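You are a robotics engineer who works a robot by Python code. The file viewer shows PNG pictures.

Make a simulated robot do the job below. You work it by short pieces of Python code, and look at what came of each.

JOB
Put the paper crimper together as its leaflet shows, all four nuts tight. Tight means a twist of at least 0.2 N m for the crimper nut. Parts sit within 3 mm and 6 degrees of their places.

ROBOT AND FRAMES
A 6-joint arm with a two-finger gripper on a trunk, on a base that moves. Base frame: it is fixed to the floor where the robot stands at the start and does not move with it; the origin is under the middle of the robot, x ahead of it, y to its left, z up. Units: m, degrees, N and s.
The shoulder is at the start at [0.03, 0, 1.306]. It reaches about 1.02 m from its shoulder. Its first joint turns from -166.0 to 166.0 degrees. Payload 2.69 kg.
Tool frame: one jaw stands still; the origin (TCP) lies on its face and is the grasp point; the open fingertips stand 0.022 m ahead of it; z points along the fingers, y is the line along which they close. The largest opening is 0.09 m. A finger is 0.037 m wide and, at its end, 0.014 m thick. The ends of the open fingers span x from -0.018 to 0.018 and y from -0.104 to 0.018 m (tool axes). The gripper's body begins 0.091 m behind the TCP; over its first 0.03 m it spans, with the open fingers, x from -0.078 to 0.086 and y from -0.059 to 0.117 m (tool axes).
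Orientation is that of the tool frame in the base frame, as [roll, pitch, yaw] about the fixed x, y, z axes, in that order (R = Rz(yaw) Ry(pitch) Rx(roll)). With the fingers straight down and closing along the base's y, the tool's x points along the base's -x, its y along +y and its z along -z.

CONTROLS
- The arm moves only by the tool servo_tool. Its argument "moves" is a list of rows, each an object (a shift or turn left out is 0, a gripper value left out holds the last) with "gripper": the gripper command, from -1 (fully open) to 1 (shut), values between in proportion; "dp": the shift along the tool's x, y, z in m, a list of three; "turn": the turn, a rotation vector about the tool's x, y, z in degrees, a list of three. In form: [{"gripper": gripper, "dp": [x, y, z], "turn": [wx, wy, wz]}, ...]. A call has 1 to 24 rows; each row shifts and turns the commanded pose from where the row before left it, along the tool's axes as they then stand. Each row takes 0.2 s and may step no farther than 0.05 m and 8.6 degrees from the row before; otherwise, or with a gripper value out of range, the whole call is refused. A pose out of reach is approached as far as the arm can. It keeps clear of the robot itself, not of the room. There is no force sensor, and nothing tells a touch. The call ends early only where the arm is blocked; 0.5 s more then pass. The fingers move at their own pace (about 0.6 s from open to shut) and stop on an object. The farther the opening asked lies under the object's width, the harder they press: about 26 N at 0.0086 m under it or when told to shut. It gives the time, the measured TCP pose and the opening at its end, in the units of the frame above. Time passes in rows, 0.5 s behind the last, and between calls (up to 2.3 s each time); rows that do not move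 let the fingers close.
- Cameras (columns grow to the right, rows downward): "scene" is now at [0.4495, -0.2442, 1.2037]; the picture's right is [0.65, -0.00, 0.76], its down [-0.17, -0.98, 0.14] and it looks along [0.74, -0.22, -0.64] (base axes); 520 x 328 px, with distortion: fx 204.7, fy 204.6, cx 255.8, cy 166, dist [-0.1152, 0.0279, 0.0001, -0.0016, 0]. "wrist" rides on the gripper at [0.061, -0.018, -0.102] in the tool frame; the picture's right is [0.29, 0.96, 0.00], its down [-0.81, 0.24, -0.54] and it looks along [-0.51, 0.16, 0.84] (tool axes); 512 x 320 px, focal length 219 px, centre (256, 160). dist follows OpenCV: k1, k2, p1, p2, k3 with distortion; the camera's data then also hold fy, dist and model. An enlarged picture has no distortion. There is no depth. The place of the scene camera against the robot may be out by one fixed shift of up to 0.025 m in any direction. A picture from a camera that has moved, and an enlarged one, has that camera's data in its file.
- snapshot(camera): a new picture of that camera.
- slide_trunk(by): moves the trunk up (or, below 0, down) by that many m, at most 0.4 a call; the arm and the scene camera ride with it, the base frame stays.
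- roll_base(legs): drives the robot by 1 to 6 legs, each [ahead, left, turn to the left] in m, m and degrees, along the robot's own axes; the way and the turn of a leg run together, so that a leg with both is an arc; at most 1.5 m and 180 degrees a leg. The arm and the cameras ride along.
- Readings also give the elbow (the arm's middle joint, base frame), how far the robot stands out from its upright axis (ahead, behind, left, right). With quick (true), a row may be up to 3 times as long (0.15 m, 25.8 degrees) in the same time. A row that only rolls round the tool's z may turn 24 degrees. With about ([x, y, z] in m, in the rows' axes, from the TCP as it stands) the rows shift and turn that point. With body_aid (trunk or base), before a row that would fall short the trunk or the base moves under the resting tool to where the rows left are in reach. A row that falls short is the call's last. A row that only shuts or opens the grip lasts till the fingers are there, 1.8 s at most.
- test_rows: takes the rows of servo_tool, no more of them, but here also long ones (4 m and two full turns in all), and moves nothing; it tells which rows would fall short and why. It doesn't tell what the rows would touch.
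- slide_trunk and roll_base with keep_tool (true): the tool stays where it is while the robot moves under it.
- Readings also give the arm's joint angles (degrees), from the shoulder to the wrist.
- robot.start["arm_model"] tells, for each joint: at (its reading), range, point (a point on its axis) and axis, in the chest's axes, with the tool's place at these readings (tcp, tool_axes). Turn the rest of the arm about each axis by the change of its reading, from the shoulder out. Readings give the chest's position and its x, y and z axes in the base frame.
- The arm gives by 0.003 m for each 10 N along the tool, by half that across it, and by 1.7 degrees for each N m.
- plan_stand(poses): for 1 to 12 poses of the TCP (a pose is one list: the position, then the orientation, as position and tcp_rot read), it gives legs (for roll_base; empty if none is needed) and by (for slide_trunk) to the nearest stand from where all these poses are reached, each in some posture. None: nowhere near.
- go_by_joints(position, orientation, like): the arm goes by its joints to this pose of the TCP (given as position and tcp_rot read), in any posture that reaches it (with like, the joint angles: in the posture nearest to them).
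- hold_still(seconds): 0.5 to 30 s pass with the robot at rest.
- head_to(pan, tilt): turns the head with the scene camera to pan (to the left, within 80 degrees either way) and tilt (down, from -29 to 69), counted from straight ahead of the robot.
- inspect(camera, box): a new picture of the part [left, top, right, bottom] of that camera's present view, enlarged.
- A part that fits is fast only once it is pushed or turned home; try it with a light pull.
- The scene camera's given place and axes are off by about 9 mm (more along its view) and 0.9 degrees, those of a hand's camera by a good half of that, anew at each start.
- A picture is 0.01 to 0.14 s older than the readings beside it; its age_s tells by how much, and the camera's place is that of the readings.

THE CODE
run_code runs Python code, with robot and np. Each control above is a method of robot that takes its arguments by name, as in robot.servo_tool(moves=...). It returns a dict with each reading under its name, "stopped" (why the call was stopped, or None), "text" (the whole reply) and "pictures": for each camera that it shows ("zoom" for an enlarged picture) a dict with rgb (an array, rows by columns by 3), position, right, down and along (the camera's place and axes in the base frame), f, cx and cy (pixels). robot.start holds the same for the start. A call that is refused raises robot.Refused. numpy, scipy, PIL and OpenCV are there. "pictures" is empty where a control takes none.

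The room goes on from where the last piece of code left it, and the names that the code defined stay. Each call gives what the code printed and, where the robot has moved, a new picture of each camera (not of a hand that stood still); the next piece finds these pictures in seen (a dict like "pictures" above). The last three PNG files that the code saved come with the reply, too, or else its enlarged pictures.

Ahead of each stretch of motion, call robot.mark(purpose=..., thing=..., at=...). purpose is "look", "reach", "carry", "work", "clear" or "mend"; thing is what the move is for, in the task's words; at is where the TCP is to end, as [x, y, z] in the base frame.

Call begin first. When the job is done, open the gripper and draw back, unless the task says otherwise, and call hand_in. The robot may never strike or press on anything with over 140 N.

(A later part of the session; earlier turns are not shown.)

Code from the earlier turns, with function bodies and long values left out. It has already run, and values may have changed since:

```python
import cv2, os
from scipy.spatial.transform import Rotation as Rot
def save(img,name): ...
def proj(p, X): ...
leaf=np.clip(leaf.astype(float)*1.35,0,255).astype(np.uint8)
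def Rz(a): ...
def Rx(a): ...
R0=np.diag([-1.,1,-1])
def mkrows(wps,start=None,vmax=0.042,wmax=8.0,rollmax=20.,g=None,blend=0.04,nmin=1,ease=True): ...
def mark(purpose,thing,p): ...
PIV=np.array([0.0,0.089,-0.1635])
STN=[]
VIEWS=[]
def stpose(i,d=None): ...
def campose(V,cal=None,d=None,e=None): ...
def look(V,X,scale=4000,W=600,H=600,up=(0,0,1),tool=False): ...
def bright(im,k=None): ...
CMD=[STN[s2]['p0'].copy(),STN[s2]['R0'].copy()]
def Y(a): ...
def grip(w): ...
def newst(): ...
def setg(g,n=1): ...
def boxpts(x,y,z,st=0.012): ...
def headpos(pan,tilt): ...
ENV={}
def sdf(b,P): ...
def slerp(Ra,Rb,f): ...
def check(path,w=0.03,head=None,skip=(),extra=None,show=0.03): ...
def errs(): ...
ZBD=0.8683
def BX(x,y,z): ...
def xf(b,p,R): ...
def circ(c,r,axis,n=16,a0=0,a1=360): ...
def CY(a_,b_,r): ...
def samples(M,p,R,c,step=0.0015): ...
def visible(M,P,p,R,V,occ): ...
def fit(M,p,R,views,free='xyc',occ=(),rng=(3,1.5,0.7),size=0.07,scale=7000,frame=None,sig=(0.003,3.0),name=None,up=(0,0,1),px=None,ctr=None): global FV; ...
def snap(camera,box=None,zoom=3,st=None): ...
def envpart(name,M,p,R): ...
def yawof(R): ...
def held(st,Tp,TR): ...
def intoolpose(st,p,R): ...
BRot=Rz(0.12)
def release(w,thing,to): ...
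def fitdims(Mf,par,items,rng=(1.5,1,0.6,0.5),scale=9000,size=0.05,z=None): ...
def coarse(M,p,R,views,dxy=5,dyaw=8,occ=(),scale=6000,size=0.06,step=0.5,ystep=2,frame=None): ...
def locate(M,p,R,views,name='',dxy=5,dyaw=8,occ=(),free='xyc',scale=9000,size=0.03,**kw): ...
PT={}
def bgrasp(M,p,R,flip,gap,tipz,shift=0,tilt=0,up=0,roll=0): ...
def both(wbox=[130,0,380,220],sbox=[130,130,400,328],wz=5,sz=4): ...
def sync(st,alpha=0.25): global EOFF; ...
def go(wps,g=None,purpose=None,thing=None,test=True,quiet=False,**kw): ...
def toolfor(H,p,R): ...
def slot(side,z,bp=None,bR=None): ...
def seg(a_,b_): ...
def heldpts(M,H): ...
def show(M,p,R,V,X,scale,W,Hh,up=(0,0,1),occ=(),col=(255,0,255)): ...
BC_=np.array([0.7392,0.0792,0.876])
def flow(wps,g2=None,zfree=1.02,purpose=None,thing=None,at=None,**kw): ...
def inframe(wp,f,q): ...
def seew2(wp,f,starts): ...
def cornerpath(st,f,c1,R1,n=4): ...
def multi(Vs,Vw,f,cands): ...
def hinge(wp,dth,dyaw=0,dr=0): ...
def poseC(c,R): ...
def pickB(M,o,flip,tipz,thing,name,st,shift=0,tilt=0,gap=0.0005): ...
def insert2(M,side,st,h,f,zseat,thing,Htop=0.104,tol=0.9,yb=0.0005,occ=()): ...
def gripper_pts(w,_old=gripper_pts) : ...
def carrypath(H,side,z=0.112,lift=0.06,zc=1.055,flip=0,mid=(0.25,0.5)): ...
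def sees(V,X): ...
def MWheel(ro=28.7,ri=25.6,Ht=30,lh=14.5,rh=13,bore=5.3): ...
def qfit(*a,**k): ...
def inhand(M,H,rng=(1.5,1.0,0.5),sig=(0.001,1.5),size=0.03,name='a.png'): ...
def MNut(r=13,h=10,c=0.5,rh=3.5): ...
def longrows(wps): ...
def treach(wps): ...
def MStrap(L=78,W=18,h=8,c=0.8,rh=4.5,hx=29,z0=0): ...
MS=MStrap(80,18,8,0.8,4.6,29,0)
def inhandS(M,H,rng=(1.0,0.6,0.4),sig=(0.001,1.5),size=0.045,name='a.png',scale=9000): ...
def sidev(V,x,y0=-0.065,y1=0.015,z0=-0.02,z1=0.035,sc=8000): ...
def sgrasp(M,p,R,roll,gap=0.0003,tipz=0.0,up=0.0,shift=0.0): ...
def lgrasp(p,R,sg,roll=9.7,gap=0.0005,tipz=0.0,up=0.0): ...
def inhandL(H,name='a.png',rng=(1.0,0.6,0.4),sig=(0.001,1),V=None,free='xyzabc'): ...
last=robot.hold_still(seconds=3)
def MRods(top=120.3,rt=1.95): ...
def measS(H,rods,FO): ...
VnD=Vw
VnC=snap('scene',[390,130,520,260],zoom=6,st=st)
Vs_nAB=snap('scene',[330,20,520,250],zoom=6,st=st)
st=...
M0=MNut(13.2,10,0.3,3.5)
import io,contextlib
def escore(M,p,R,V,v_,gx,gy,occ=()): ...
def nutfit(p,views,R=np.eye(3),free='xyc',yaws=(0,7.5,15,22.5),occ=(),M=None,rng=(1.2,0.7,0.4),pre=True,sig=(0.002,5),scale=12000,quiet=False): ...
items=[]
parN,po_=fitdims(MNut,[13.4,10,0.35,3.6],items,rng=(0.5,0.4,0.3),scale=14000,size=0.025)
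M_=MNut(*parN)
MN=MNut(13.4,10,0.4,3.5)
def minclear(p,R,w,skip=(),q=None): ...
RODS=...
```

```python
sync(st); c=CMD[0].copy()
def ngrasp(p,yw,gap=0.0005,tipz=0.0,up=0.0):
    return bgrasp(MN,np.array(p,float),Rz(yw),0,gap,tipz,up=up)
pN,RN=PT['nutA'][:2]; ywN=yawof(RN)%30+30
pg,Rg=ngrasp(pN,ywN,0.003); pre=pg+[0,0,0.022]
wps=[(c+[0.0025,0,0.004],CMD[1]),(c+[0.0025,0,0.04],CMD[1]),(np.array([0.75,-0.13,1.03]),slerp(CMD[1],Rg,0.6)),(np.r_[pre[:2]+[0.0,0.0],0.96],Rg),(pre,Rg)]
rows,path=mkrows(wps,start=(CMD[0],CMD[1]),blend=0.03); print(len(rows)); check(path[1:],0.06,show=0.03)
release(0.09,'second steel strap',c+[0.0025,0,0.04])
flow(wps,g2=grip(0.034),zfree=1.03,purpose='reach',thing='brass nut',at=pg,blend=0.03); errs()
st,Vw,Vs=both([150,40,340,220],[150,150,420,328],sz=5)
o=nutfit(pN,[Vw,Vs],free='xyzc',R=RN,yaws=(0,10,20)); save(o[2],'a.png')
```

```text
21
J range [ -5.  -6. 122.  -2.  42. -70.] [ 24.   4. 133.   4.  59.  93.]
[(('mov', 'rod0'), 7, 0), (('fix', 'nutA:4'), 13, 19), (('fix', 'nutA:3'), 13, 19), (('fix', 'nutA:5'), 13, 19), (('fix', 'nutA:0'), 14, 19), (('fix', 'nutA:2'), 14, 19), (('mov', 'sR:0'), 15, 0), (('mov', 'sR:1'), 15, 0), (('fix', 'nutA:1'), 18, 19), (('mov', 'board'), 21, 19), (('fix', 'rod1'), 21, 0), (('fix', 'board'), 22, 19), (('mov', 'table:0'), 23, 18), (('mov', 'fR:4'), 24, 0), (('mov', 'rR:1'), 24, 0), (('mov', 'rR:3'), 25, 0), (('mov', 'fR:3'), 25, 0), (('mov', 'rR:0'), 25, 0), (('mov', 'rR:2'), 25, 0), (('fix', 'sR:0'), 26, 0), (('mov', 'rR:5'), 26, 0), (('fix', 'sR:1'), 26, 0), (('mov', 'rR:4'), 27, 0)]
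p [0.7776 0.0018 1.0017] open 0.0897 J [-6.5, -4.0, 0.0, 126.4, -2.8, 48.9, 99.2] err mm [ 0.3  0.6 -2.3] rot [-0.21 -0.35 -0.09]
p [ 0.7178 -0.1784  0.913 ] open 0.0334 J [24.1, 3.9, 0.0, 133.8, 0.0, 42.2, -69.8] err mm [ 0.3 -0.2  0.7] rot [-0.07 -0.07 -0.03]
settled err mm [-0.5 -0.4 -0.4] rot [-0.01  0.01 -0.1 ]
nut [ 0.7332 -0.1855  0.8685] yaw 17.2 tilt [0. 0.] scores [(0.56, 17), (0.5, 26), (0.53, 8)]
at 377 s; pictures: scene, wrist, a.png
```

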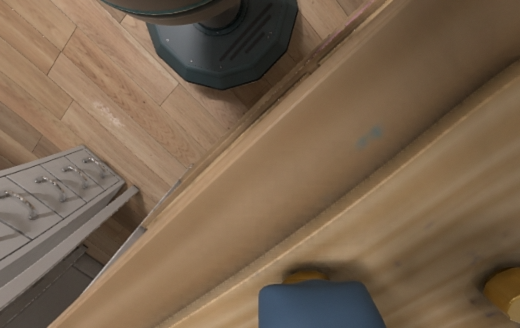

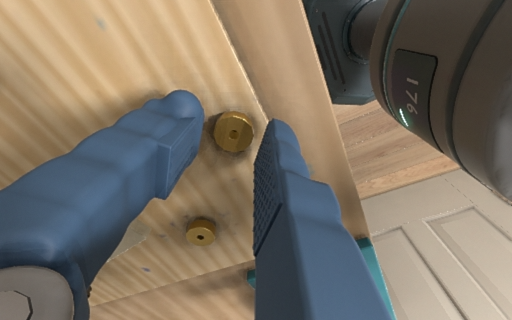

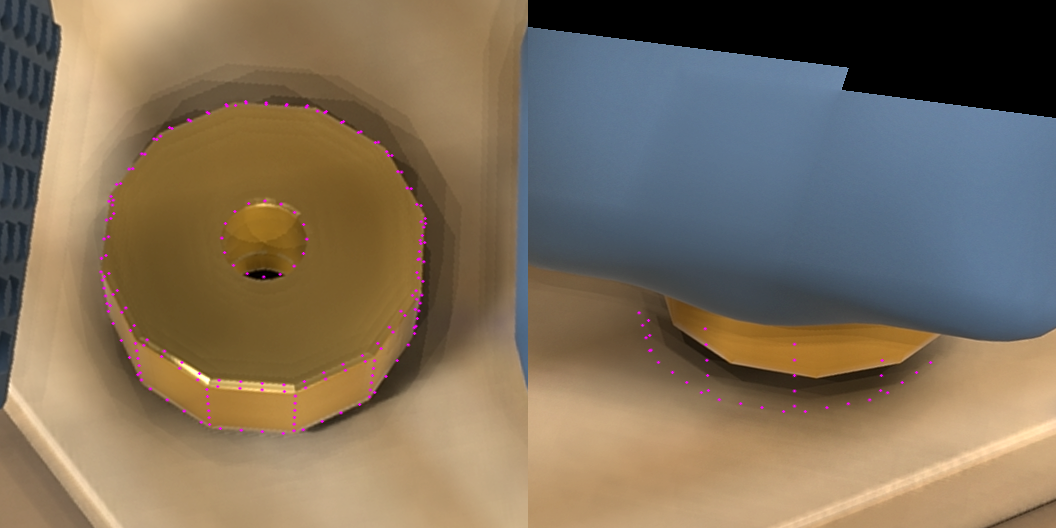

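```python
cw=campose(Vw)[0]; d=(cw-o[0]); d/=d[2]
ims=[]
for dz in (-0.002,0,0.002,0.004):
    p=o[0]+d*dz; ims.append(np.vstack([show(MN,p,o[1],V,o[0]+[0,0,0.005],12000,480,420) for V in (Vw,Vs)]))
save(np.hstack(ims),'a.png'); print(STN[st]['ps'], last['chest position'], last['head pan, tilt'])
```

```text
[array([ 0.7178, -0.1784,  0.913 ]), array([ 0.7167, -0.1793,  0.9116]), array([ 0.7166, -0.1778,  0.9112])] [0.3276, -0.166, 0.9978] [0.0, 20.1]
at 377 s; pictures: a.png
```

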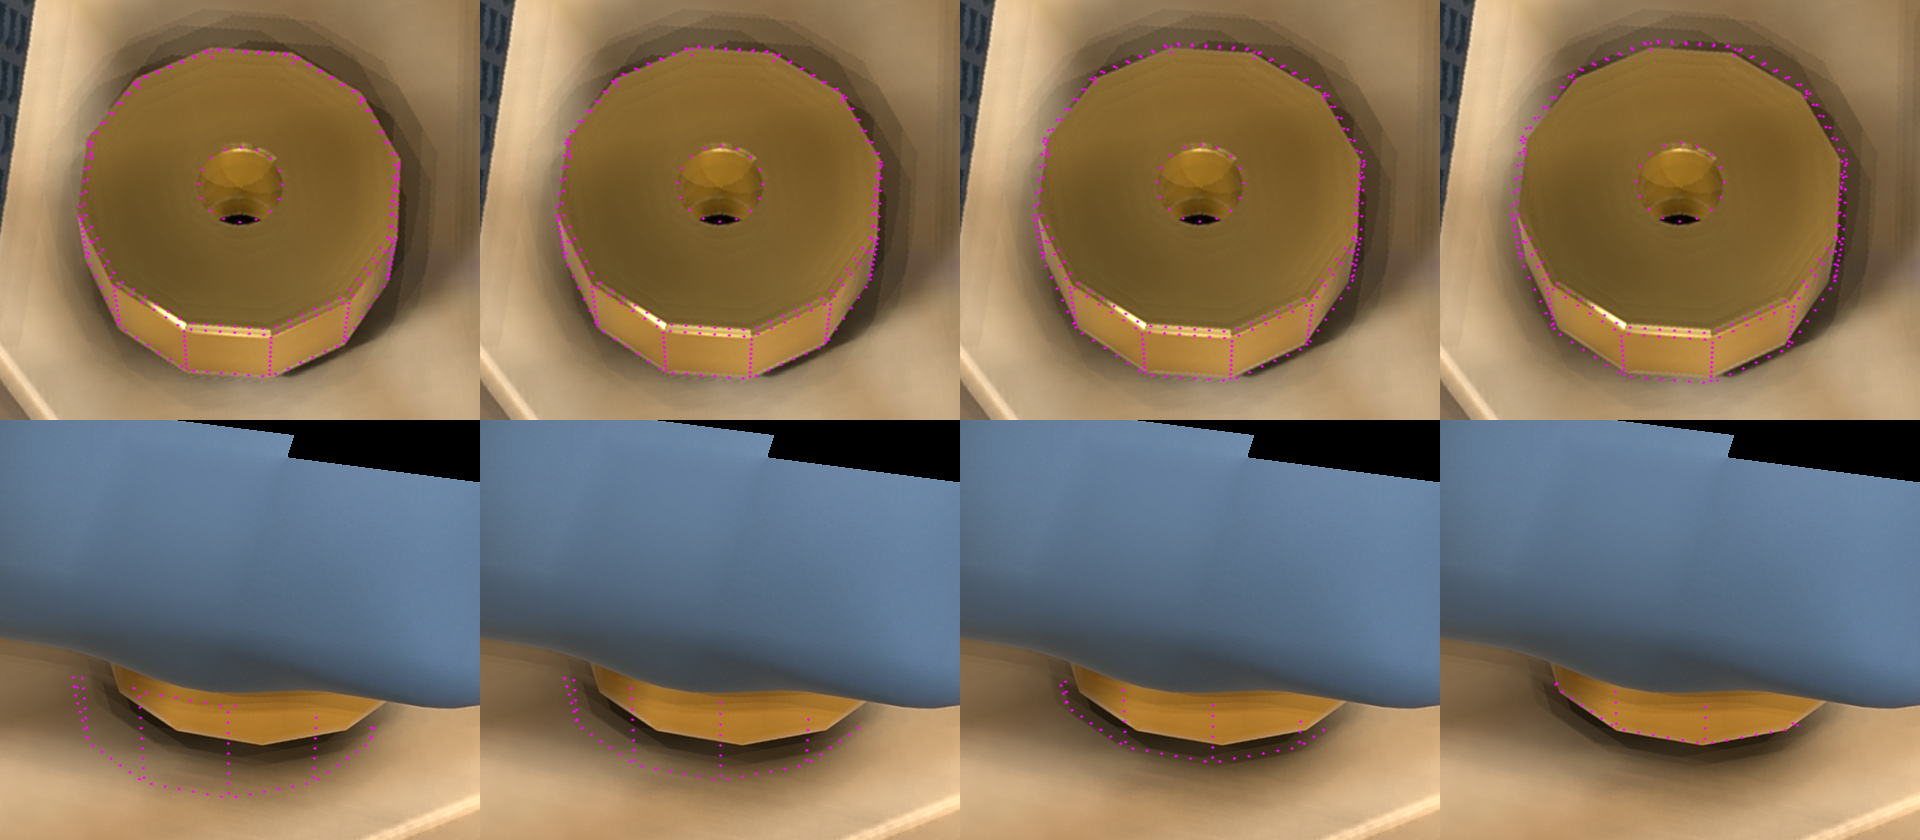

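```python
def MNut(r=13,h=9.7,c=0.4,rh=3.4,z0=4):
    E=[]; h=h+z0
    P=lambda rr,z,k:(rr*np.cos(np.radians(15+30*k)),rr*np.sin(np.radians(15+30*k)),z)
    for k in range(12):
        E+=[seg(P(r-c,h,k),P(r-c,h,k+1)),seg(P(r,h-c,k),P(r,h-c,k+1)),seg(P(r,z0+c,k),P(r,z0+c,k+1)),seg(P(r,z0+c,k),P(r,h-c,k))]
    E+=circ((0,0,h),rh,2,16)
    a=r*np.cos(np.radians(15))-0.15; b=r*np.sin(np.radians(15))
    return dict(edges=E,boxes=[(np.array([0,0,(h+z0)/2000]),np.array([a,b,(h-z0)/2-c])/1000,Rz(30*k)) for k in range(6)],ctr=[0,0,(h+z0)/2000],h=h/1000,W=2*(a+0.15)/1000)
p=(o[0]+d*0.004)*[1,1,0]+[0,0,ZBD]
parN,po_=fitdims(MNut,[13,9.7,0.4,3.4,4.2],[(p,o[1],[Vw,Vs])],rng=(0.6,0.4,0.3),scale=14000,size=0.025)
M_=MNut(*parN)
a=np.hstack([show(M_,*po_[0],V,po_[0][0]+[0,0,0.008],20000,640,640) for V in (Vw,Vs)])
Vx=snap('scene',[460,250,520,328],zoom=6,st=st); Vy=snap('wrist',[170,205,230,260],zoom=6,st=st)
b=bright(look(Vx,PT['nutB'][0]*0+stpose(st)[0]+stpose(st)[1]@[-0.07,0.0,0.035],8000,640,640)['rgb'])
save(np.hstack([a,b]),'a.png')
save(np.hstack([cv2.resize(leaf[640:1000,1900:2340],None,fx=2.2,fy=2.2,interpolation=cv2.INTER_CUBIC),cv2.resize(leaf[1150:1510,740:1180],None,fx=2.2,fy=2.2,interpolation=cv2.INTER_CUBIC)]),'b.png')
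```

```text
dims [13.03  8.78  0.03  3.41  4.04] poses [[732.2, -186.8, 17.3]]
at 377 s; pictures: a.png, b.png
```

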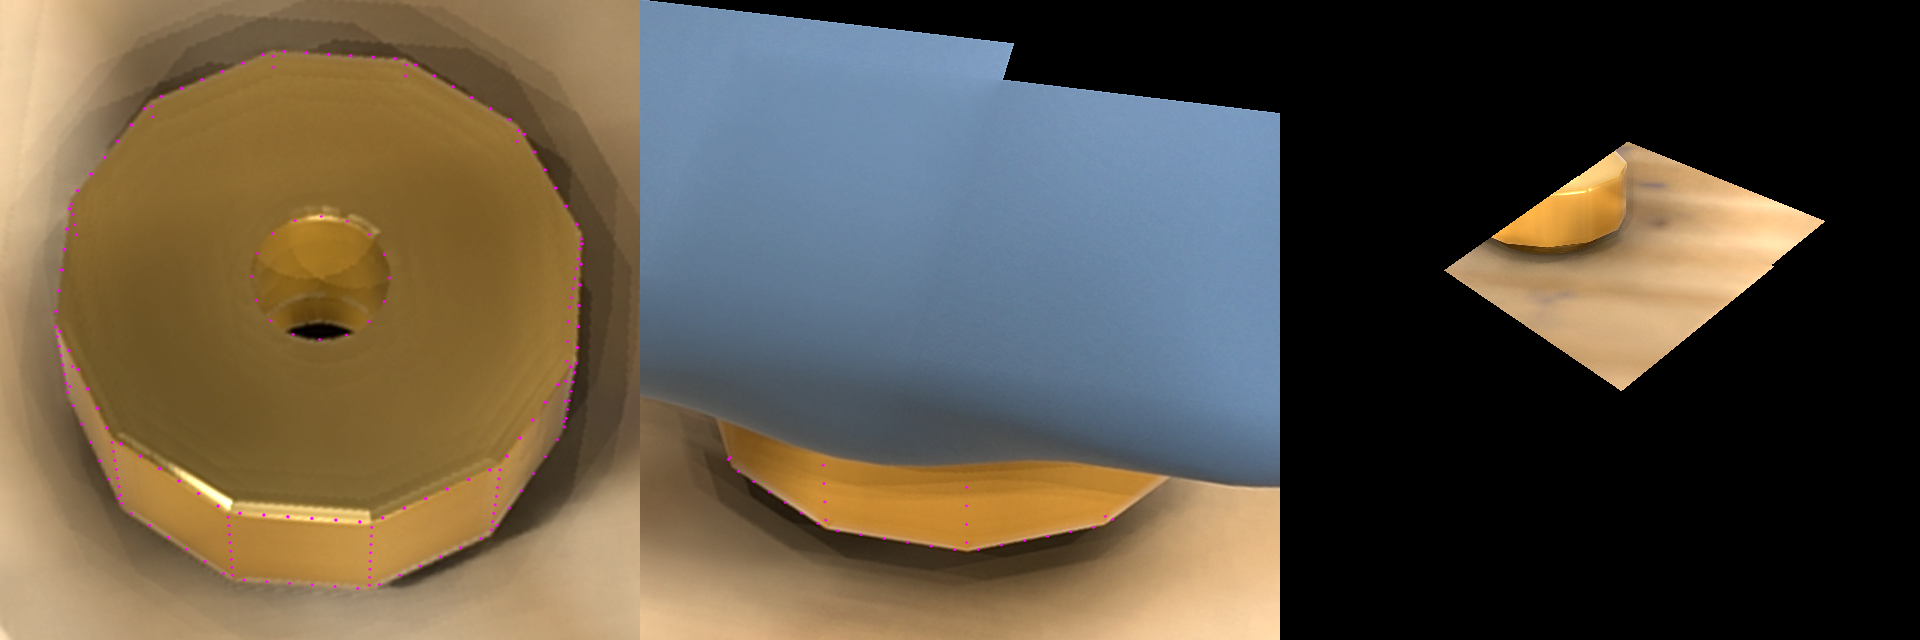

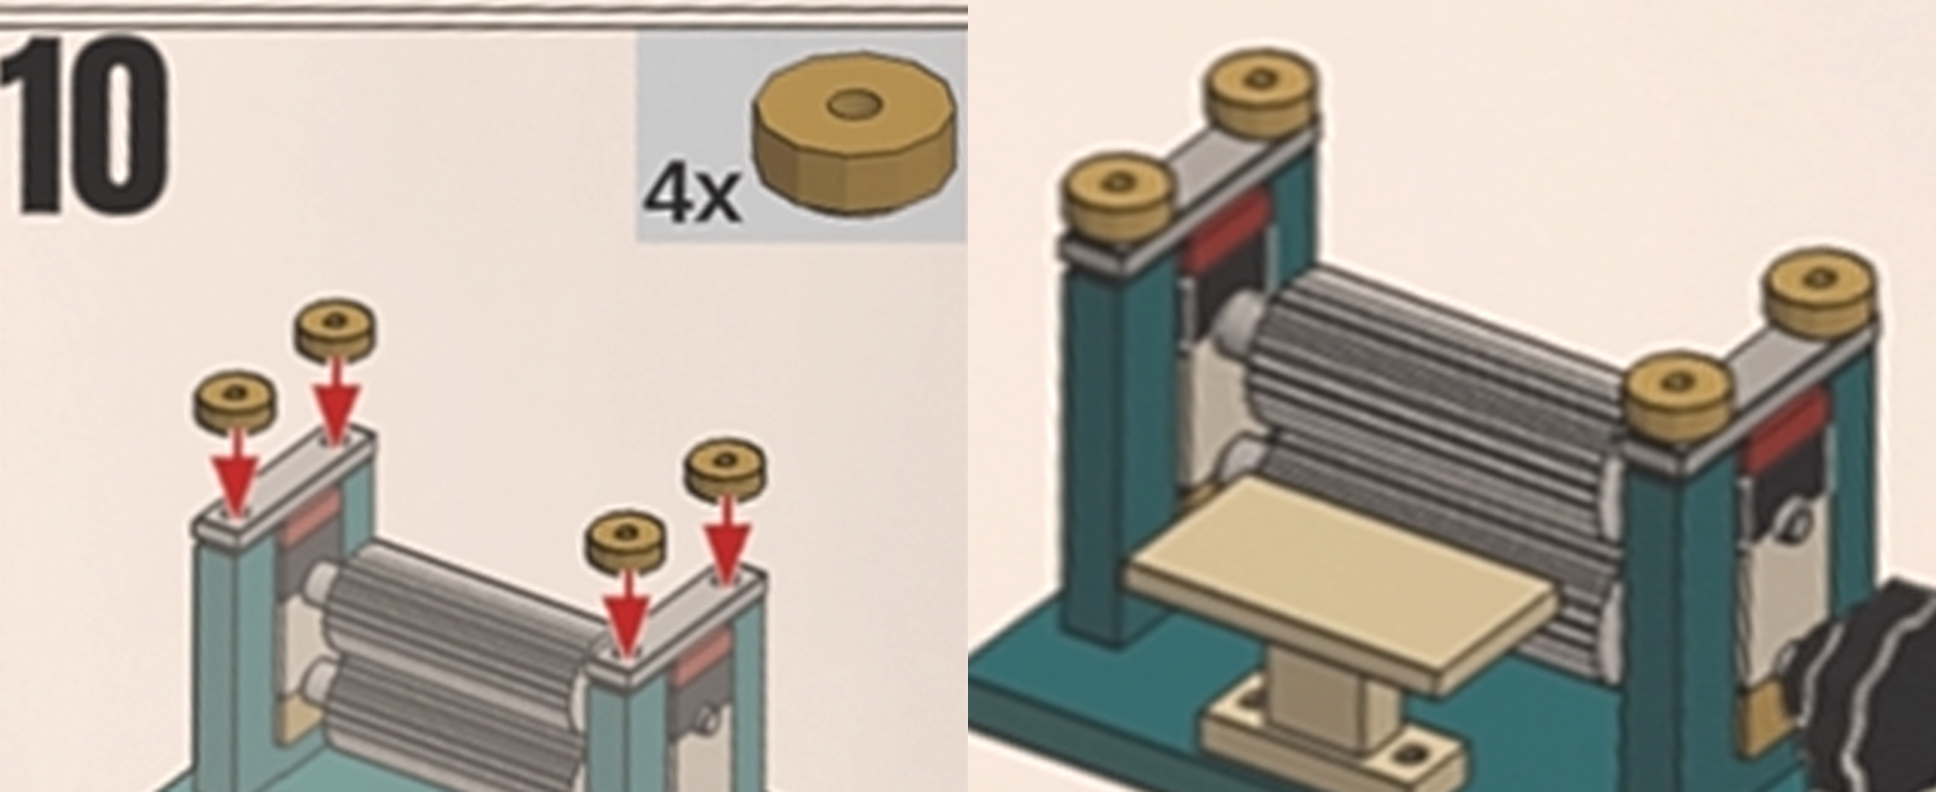

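```python
MN=MNut(13.03,9,0.25,3.4,4); print(MN['W'],MN['h'])
o=nutfit(po_[0][0],[Vw,Vs],free='xyzc',R=po_[0][1],yaws=(0,),pre=False,rng=(0.6,0.4))
ywN=yawof(o[1])%30+30
pg,Rg=ngrasp(o[0],ywN,0.0004,tipz=0.0005); pm,_=ngrasp(o[0],ywN,0.002,up=0.013)
sync(st); go([(pm,Rg),(pg,Rg)],purpose='reach',thing='brass nut',vmax=0.012,blend=0.004); errs()
setg(grip(0.0195))
def inhandN(H,name='a.png',free='xyzabc',yaws=(0,),rng=(1.2,0.7,0.4)):
    st=newst(); V=snap('wrist',[150,40,340,220],zoom=6,st=st); p,R=held(st,*H)
    h=nutfit(p,[V],R=R,free=free,yaws=yaws,pre=False,rng=rng,sig=(0.001,2)); save(h[2],name); H=intoolpose(st,*h[:2])
    print('in hand',np.round(H[0]*1000,2),np.round(Rot.from_matrix(H[1].T@R0.T).as_euler('ZYX',degrees=True),1),last['opening']); return st,H,V
H=(np.array([0,-0.013,0.0225]),R0.T)
st,H,Vw=inhandN(H); envpart('nutA',None,0,0)
```

```text
0.025172027033093118 0.013
nut [ 0.7322 -0.1867  0.8682] yaw 17.6 tilt [0. 0.] scores [(0.77, 18)]
p [ 0.7222 -0.1785  0.892 ] open 0.0334 J [24.0, 6.8, 0.0, 134.5, 0.8, 38.6, -70.7] err mm [ 0.1 -1.   1.3] rot [ 0.44 -0.26  0.24]
settled err mm [ 0.7 -1.1  0.5] rot [ 0.33 -0.36  0.07]
p [ 0.7255 -0.1795  0.894 ] open 0.0207 J [23.9, 6.5, 0.0, 134.2, 0.5, 38.6, -70.4] err mm [ 3.4 -2.   3.3] rot [ 0.03 -0.57  0.14]
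nut [ 0.735  -0.1886  0.87  ] yaw 14.7 tilt [-3.4  0.6] scores [(0.53, 15)]
in hand [ -0.01 -13.37  23.41] [2.9 1.4 2.5] 0.0207
at 379 s; pictures: scene, wrist, a.png
```

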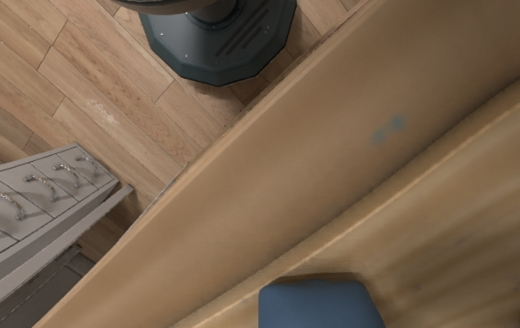

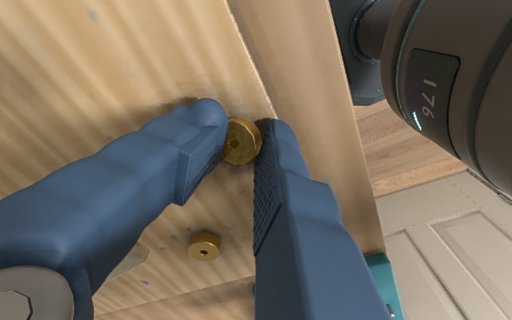

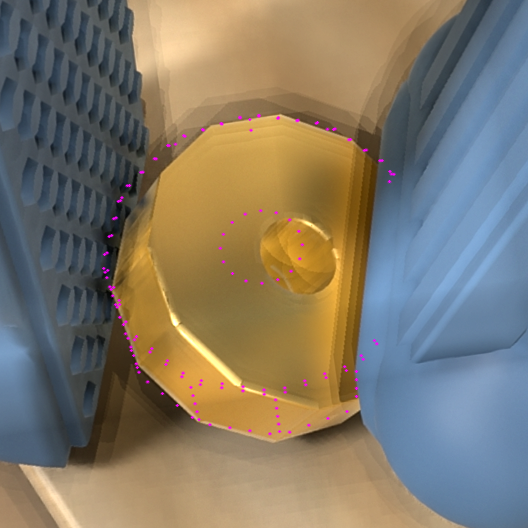

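```python
p,R=held(st,np.array([0,-0.012,0.0235]),R0.T); best=[]
for a in (-18,-24,-30):
    Rr=R@Rx(-a); pc=p+R@[0,-0.001,0.008]; 
    h=nutfit(pc-Rr@[0,0,0.0085],[Vw],R=Rr,free='xyzabc',yaws=(0,10,20),pre=False,rng=(2,1.2,0.7,0.4),sig=(0.002,6)); best.append(h)
    Hh=intoolpose(st,*h[:2]); print(Hh[0],Hh[1][:,2])
save(np.hstack([b[2] for b in best]),'a.png')
save(bright(look(Vw,p+[0,0,0.01],22000,1400,1200)['rgb']),'b.png')
```

```text
nut [ 0.7324 -0.1876  0.8717] yaw 18.0 tilt [ 15.9 -15.7] scores [(0.8, 18), (0.78, 19), (0.62, 5)]
[ 0.001  -0.0108  0.0217] [ 0.0084 -0.3961 -0.9182]
nut [ 0.7323 -0.1876  0.8718] yaw 18.0 tilt [ 16.  -15.8] scores [(0.8, 18), (0.78, 19), (0.65, 3)]
[ 0.001  -0.0108  0.0216] [ 0.0083 -0.3992 -0.9168]
nut [ 0.7323 -0.1876  0.8718] yaw 17.9 tilt [ 16.1 -15.8] scores [(0.8, 18), (0.78, 20), (0.67, 3)]
[ 0.001  -0.0108  0.0216] [ 0.008  -0.4    -0.9165]
at 379 s; pictures: a.png, b.png
```

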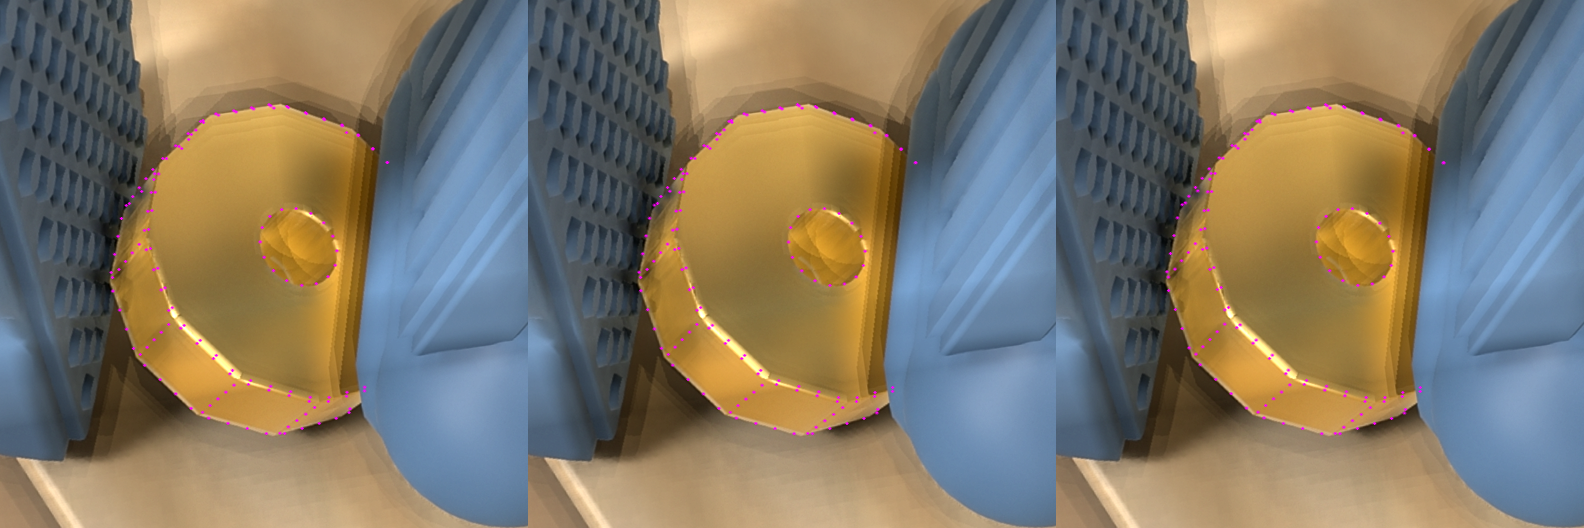

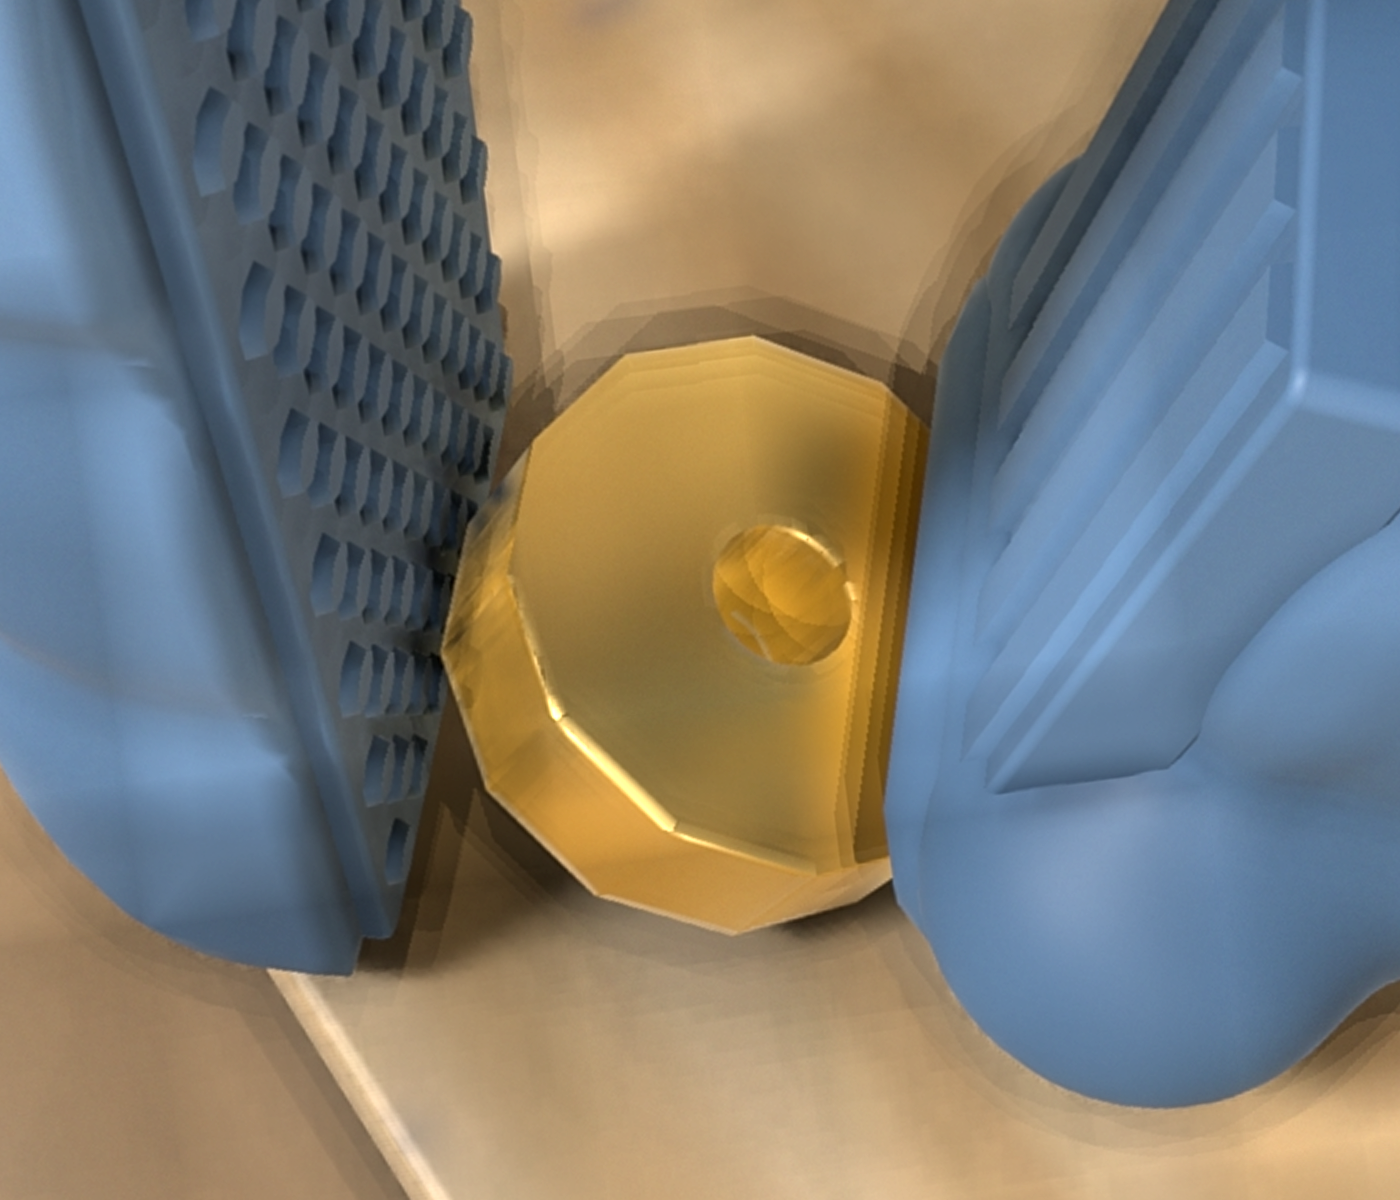

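```python
mark('mend','brass nut',CMD[0])
go([(CMD[0]+CMD[1]@[0,0.003,-0.0005],CMD[1])],g=grip(0.033),nmin=3); errs()
st,Vw,Vs=both([150,40,340,220],[150,200,420,328],wz=6,sz=5)
o=nutfit([0.7322,-0.1867,ZBD],[Vw],free='xyzc',R=Rz(17.6),yaws=(0,10,20)); save(o[2],'a.png'); print(intoolpose(st,*o[:2])[0])
save(bright(look(Vw,o[0]+[0,0,0.01],22000,1400,1200)['rgb']),'b.png')
```

```text
p [ 0.7206 -0.1755  0.8914] open 0.0329 J [23.9, 6.4, 0.0, 134.9, 0.7, 38.5, -70.6] err mm [0.7 0.  0.2] rot [ 0.37 -0.34  0.14]
settled err mm [ 0.8 -0.6 -0.4] rot [ 0.29 -0.35  0.03]
nut [ 0.7323 -0.1871  0.8685] yaw 20.4 tilt [0. 0.] scores [(0.82, 20), (0.81, 24), (0.67, 8)]
[ 0.0004 -0.0159  0.0223]
at 380 s; pictures: scene, wrist, a.png, b.png
```

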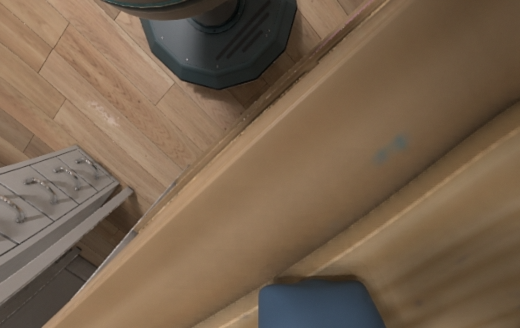

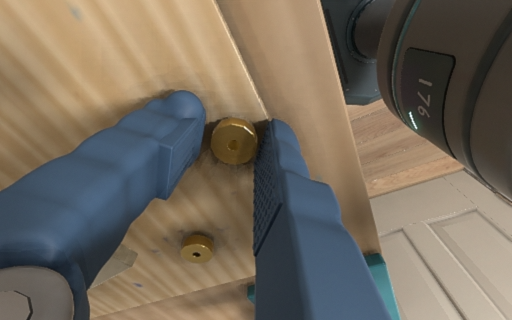

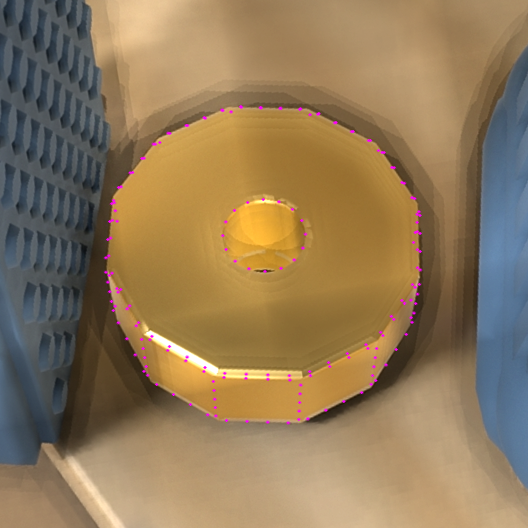

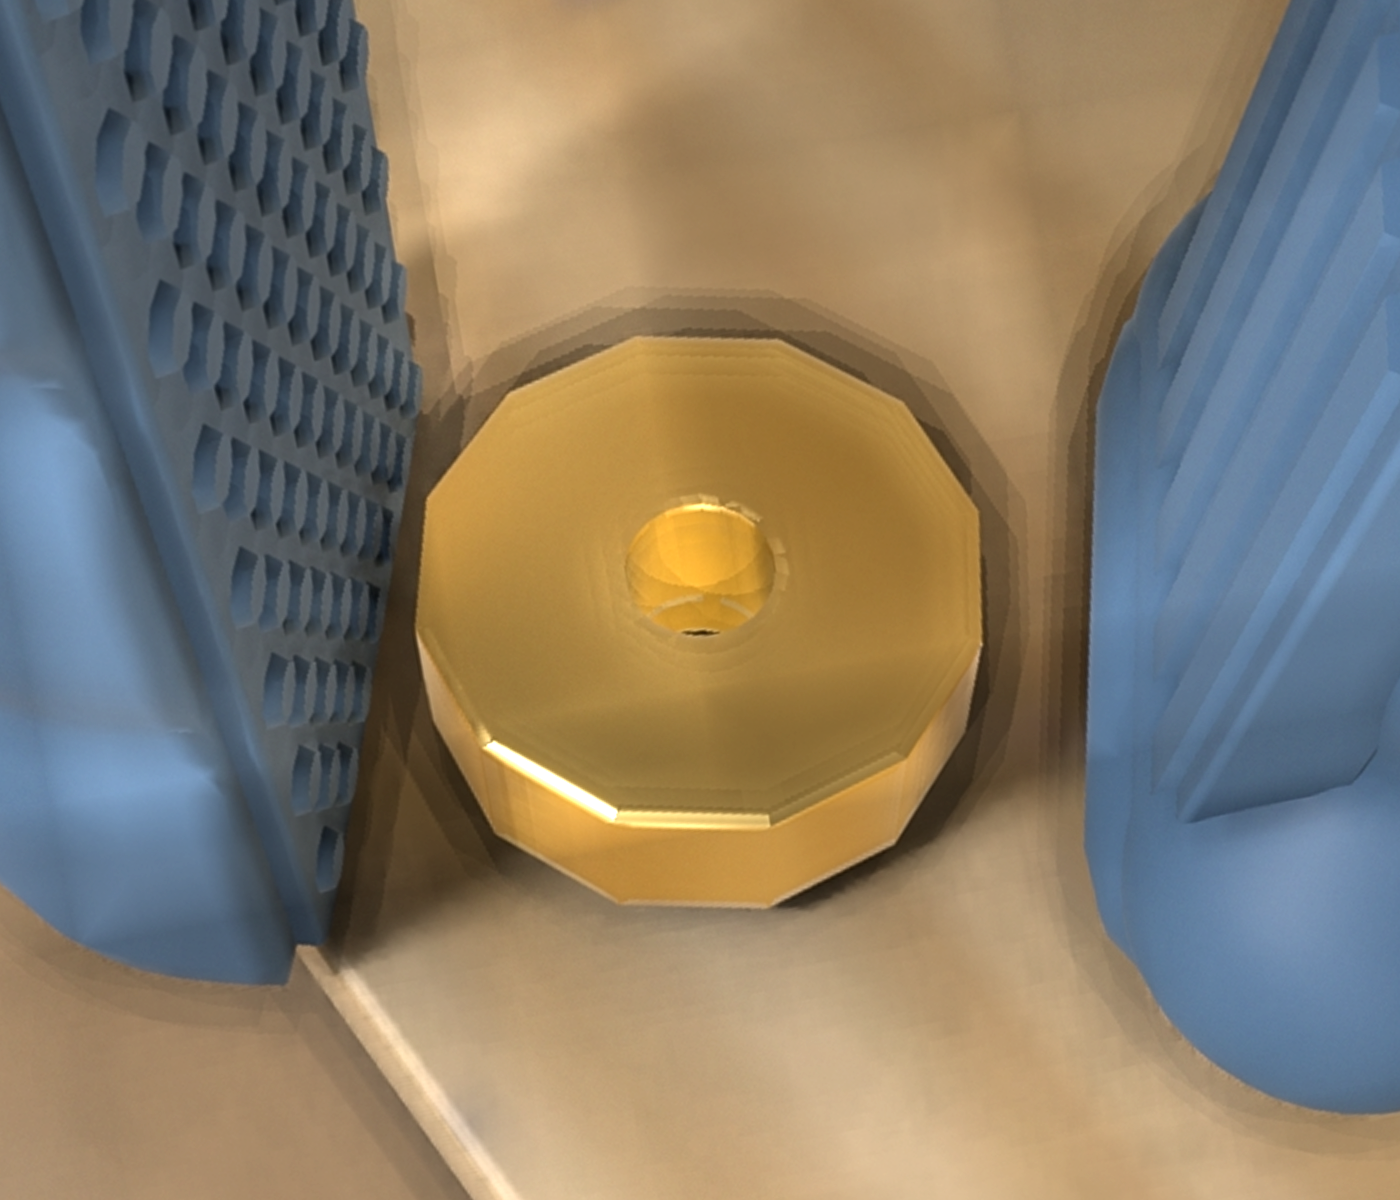

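```python
def ngrasp(p,yw,gap=0.0005,tipz=0.0,up=0.0,roll=7.0):
    Rb=Rz(yw); Rt=Rb@Rx(roll)@R0
    tip=np.array(p,float)+Rb@[0,0.0126+0.0004+gap+0.0127*np.tan(np.radians(roll)),tipz+up]
    return tip-Rt@[0,0,0.022],Rt
ywN=yawof(o[1])%30+30
pg,Rg=ngrasp(o[0],ywN,0.0005,tipz=-0.0003)
sync(st); go([(pg,Rg)],purpose='mend',thing='brass nut',vmax=0.004,wmax=4); errs()
st=newst(); Vw=snap('wrist',[150,40,340,220],zoom=6,st=st)
o=nutfit(o[0],[Vw],free='xyzc',R=o[1],yaws=(0,),pre=True); H=intoolpose(st,*o[:2]); save(o[2],'b.png')
def nutedges(H):
    ax=H[1][:,2]; u=np.array([0,1.,0]); u=u-ax*(u@ax); u/=np.linalg.norm(u)
    return 'near top %s far top %s'%(np.round((H[0]+0.013*ax+0.0126*u)*1000,1),np.round((H[0]+0.013*ax-0.0126*u)*1000,1))
print(H[0],nutedges(H))
```

```text
p [ 0.724  -0.179   0.8918] open 0.0314 J [25.2, 10.3, 0.0, 130.0, 2.8, 46.5, -76.4] err mm [1.3 0.2 1.8] rot [ 0.08 -0.06  0.27]
settled err mm [ 0.6 -0.   1.2] rot [0.03 0.01 0.16]
nut [ 0.7331 -0.1879  0.8687] yaw 21.4 tilt [0. 0.] scores [(0.84, 21)]
[ 0.0005 -0.0157  0.0207] near top [ 0.5 -1.6  9.4] far top [  0.5 -26.7   6.3]
at 381 s; pictures: scene, wrist, b.png
```

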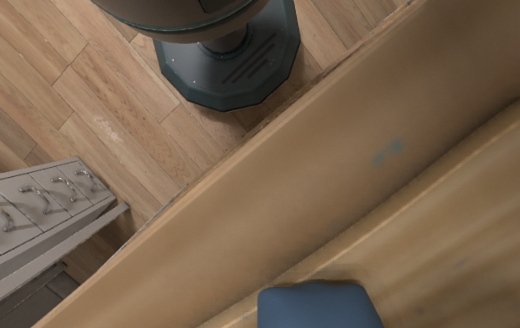

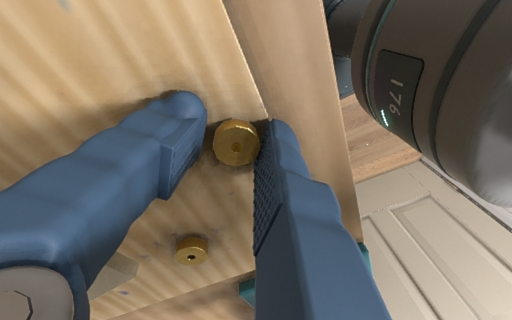

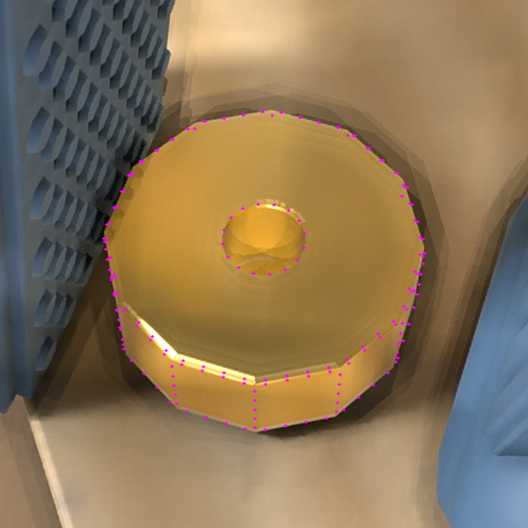

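```python
setg(grip(0.0215)); errs()
st,H,Vw=inhandN((H[0]+[0,0.001,0],H[1]),rng=(2,1.2,0.7,0.4),yaws=(0,10,20)); print(nutedges(H))
```

```text
p [ 0.7223 -0.1783  0.8908] open 0.0239 J [24.9, 10.3, 0.0, 130.0, 2.2, 46.5, -75.5] err mm [-0.5  0.9  0.8] rot [-0.17  0.27  0.07]
settled err mm [0.5 0.7 0.4] rot [-0.22  0.12  0.2 ]
nut [ 0.732  -0.1861  0.8684] yaw 24.8 tilt [-0.2 -0.3] scores [(0.83, 25), (0.83, 26), (0.71, 12)]
in hand [  0.24 -14.17  20.48] [25.8  0.6  6.9] 0.0239
near top [ 0.4 -0.1  9.1] far top [  0.4 -25.1   6.1]
at 382 s; pictures: scene, wrist, a.png
```

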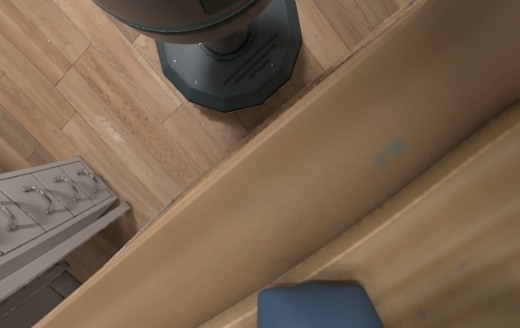

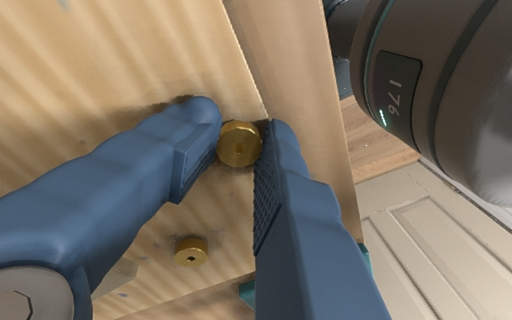

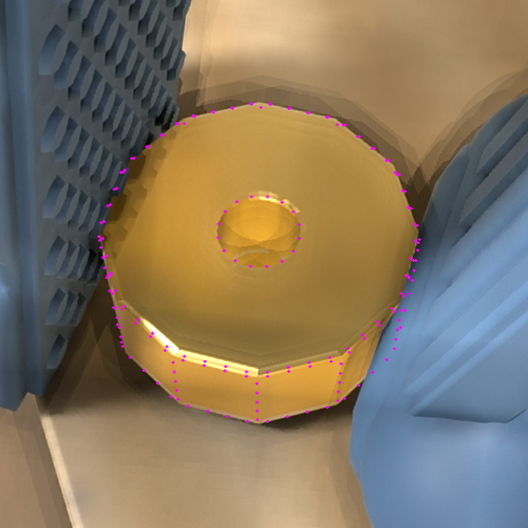

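```python
go([(CMD[0]+[0,0,0.012],CMD[1])],purpose='carry',thing='brass nut',vmax=0.006)
st,H,Vw=inhandN(H,name='b.png'); print(nutedges(H))
assert last['opening']>0.023 and held(st,*H)[0][2]>0.875
def upright(H):
    """nut frame in the tool with its x axis laid along the tool's -x (only the axis matters)"""
    ax=H[1][:,2]; x=np.array([-1.,0,0]); x=x-ax*(x@ax); x/=np.linalg.norm(x); return H[0],np.column_stack([x,np.cross(ax,x),ax])
def nuttool(H,p,yw): return toolfor(upright(H),np.array(p,float),Rz(yw))
ZTOP=0.876+0.1203
sync(st); c=CMD[0].copy(); rod=RODS['LF']; yw0=180
tp,tR=nuttool(H,np.r_[rod[:2],ZTOP+0.006]+Rz(yw0)@[0.016,0,0],yw0)
wps=[(c+[0.0,0.004,0.08],slerp(CMD[1],tR,0.1)),(np.array([0.73,-0.09,1.05]),slerp(CMD[1],tR,0.45)),(tp+[0.0,-0.05,0.02],slerp(CMD[1],tR,0.95)),(tp,tR)]
rows,path=mkrows(wps,start=(CMD[0],CMD[1]),vmax=0.03); print(len(rows),tp); check(path[1:],0.024,extra=heldpts(MN,H),show=0.025)
print(robot.test_rows(moves=rows[:24])['text'])
cone=[nuttool(H,np.r_[rod[:2],ZTOP-0.002],y) for y in np.arange(yw0,-130,-15)]; check(cone,0.024,show=0.02); print(treach(wps[:2]+[(tp,tR)]+cone[::2]))
```

```text
p [ 0.7223 -0.1787  0.9026] open 0.0236 J [24.9, 9.1, 0.0, 129.3, 2.1, 48.4, -75.5] err mm [-0.4  0.5  0.6] rot [-0.32  0.39  0.27]
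nut [ 0.731  -0.1865  0.8799] yaw 25.9 tilt [-0.1 -0. ] scores [(0.78, 26)]
in hand [ -0.04 -14.12  20.64] [24.7  0.5  7.1] 0.0236
near top [ 0.1 -0.   9.3] far top [  0.1 -25.    6.2]
20 [0.6939 0.1477 1.0245]
J range [ -35.   -7.  120.   -7.   56. -141.] [ 24.   5. 126.   1.  71. -81.]
[(('mov', 'rod2'), 8, 17), (('held', 'rod2'), 10, 18), (('fix', 'rod2'), 13, 18), (('mov', 'sL:0'), 13, 18), (('mov', 'sL:1'), 14, 18), (('fix', 'sL:0'), 15, 18), (('fix', 'sL:1'), 15, 18), (('held', 'sL:0'), 18, 18), (('held', 'sL:1'), 18, 18), (('mov', 'fL:0'), 22, 18), (('fix', 'fL:0'), 25, 18), (('fix', 'rL:1'), 25, 18), (('mov', 'rL:3'), 25, 18)]
every row is in reach
J range [ -33.   -3.  118.   -7.   53. -142.] [-28.   1. 123.   8.  68. 159.]
[(('mov', 'sL:0'), 3, 7), (('mov', 'sL:1'), 4, 7), (('fix', 'sL:0'), 6, 14), (('fix', 'sL:1'), 6, 14), (('mov', 'rod2'), 7, 15), (('fix', 'rod2'), 9, 9), (('mov', 'rL:5'), 10, 7), (('mov', 'rL:3'), 10, 6), (('mov', 'rL:1'), 10, 11), (('mov', 'rL:4'), 11, 7), (('mov', 'rL:2'), 11, 6), (('mov', 'rL:0'), 11, 11), (('mov', 'fL:0'), 13, 6), (('fix', 'rL:1'), 13, 17), (('fix', 'rL:3'), 13, 13), (('fix', 'rL:5'), 13, 14), (('fix', 'rL:0'), 14, 17), (('fix', 'rL:2'), 14, 13), (('fix', 'rL:4'), 14, 14), (('fix', 'fL:0'), 16, 14)]
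every row is in reach
at 383 s; pictures: scene, wrist, b.png
```

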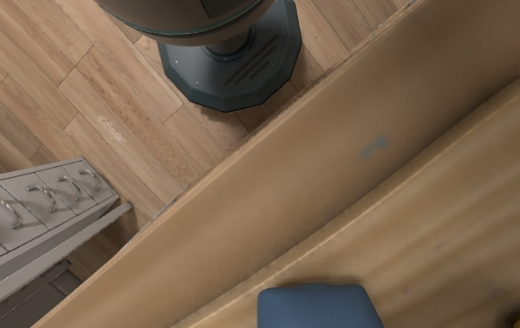

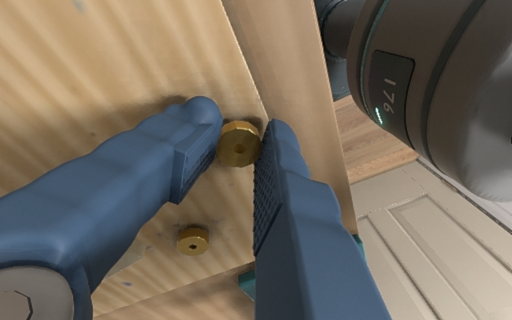

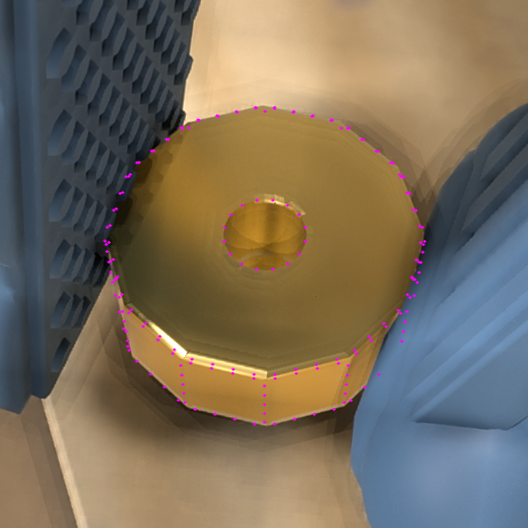

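```python
tp,tR=nuttool(H,np.r_[rod[:2],ZTOP+0.006]+Rz(yw0)@[0.0125,0,0],yw0)
wps=[(c+[0.0,0.004,0.08],slerp(CMD[1],tR,0.1)),(np.array([0.735,-0.09,1.05]),slerp(CMD[1],tR,0.45)),(tp+[0.008,-0.05,0.02],slerp(CMD[1],tR,0.95)),(tp,tR)]
go(wps,purpose='carry',thing='brass nut',vmax=0.03); errs()
st,H,Vw=inhandN(H,name='b.png'); print(nutedges(H))
Vw=snap('wrist',[130,0,340,260],zoom=6,st=st); Vs=snap('scene',[130,130,420,328],zoom=5,st=st)
def MRodsS(top=120.3,rt=1.95):
    E=[];C=[];B=[]
    for sx in (1,-1):
        E+=circ((sx*29,0,top),rt,2,12); C.append(CY((sx*29,0,114),(sx*29,0,top-2),2.95)); B.append(BX((sx*29-1.3,sx*29+1.3),(-1.3,1.3),(104,top-0.3)))
    return dict(edges=E,cyl=C,boxes=B,ctr=[0,0,0.115])
MRS2=MRodsS(); h=held(st,*H); occ=[xf(b,*h) for b in MN['boxes']]
r_=fit(MRS2,*slot(1,0,BC_),[Vw,Vs],'xyzc',scale=10000,size=0.045,rng=(2,1.2,0.8,0.5,0.3),occ=occ); save(r_[2],'a.png'); print(h[0]-(r_[0]+r_[1]@[-0.029,0,0.1203]))
```

```text
p [0.6958 0.1497 1.0249] open 0.0236 J [-35.0, -2.1, 0.0, 120.6, -6.5, 65.5, -140.5] err mm [-1.6  2.   0.4] rot [-0.04  0.19 -0.  ]
settled err mm [-0.6  2.2 -0.2] rot [ 0.07  0.1  -0.06]
nut [0.6968 0.1613 1.002 ] yaw 5.8 tilt [-0.4 -0.5] scores [(0.85, 6)]
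in hand [ -0.17 -14.11  20.83] [24.1 -0.   7.5] 0.0236
near top [-0.2  0.1  9.6] far top [ -0.2 -24.9   6.3]
fit  p [0.7398 0.1608 0.8763] d mm [0.72 1.62 0.32] deg [ 0.    0.   -0.67] n [7, 0] inl 1.00
[-0.014   0.0002  0.0053]
at 388 s; pictures: scene, wrist, b.png, a.png
```

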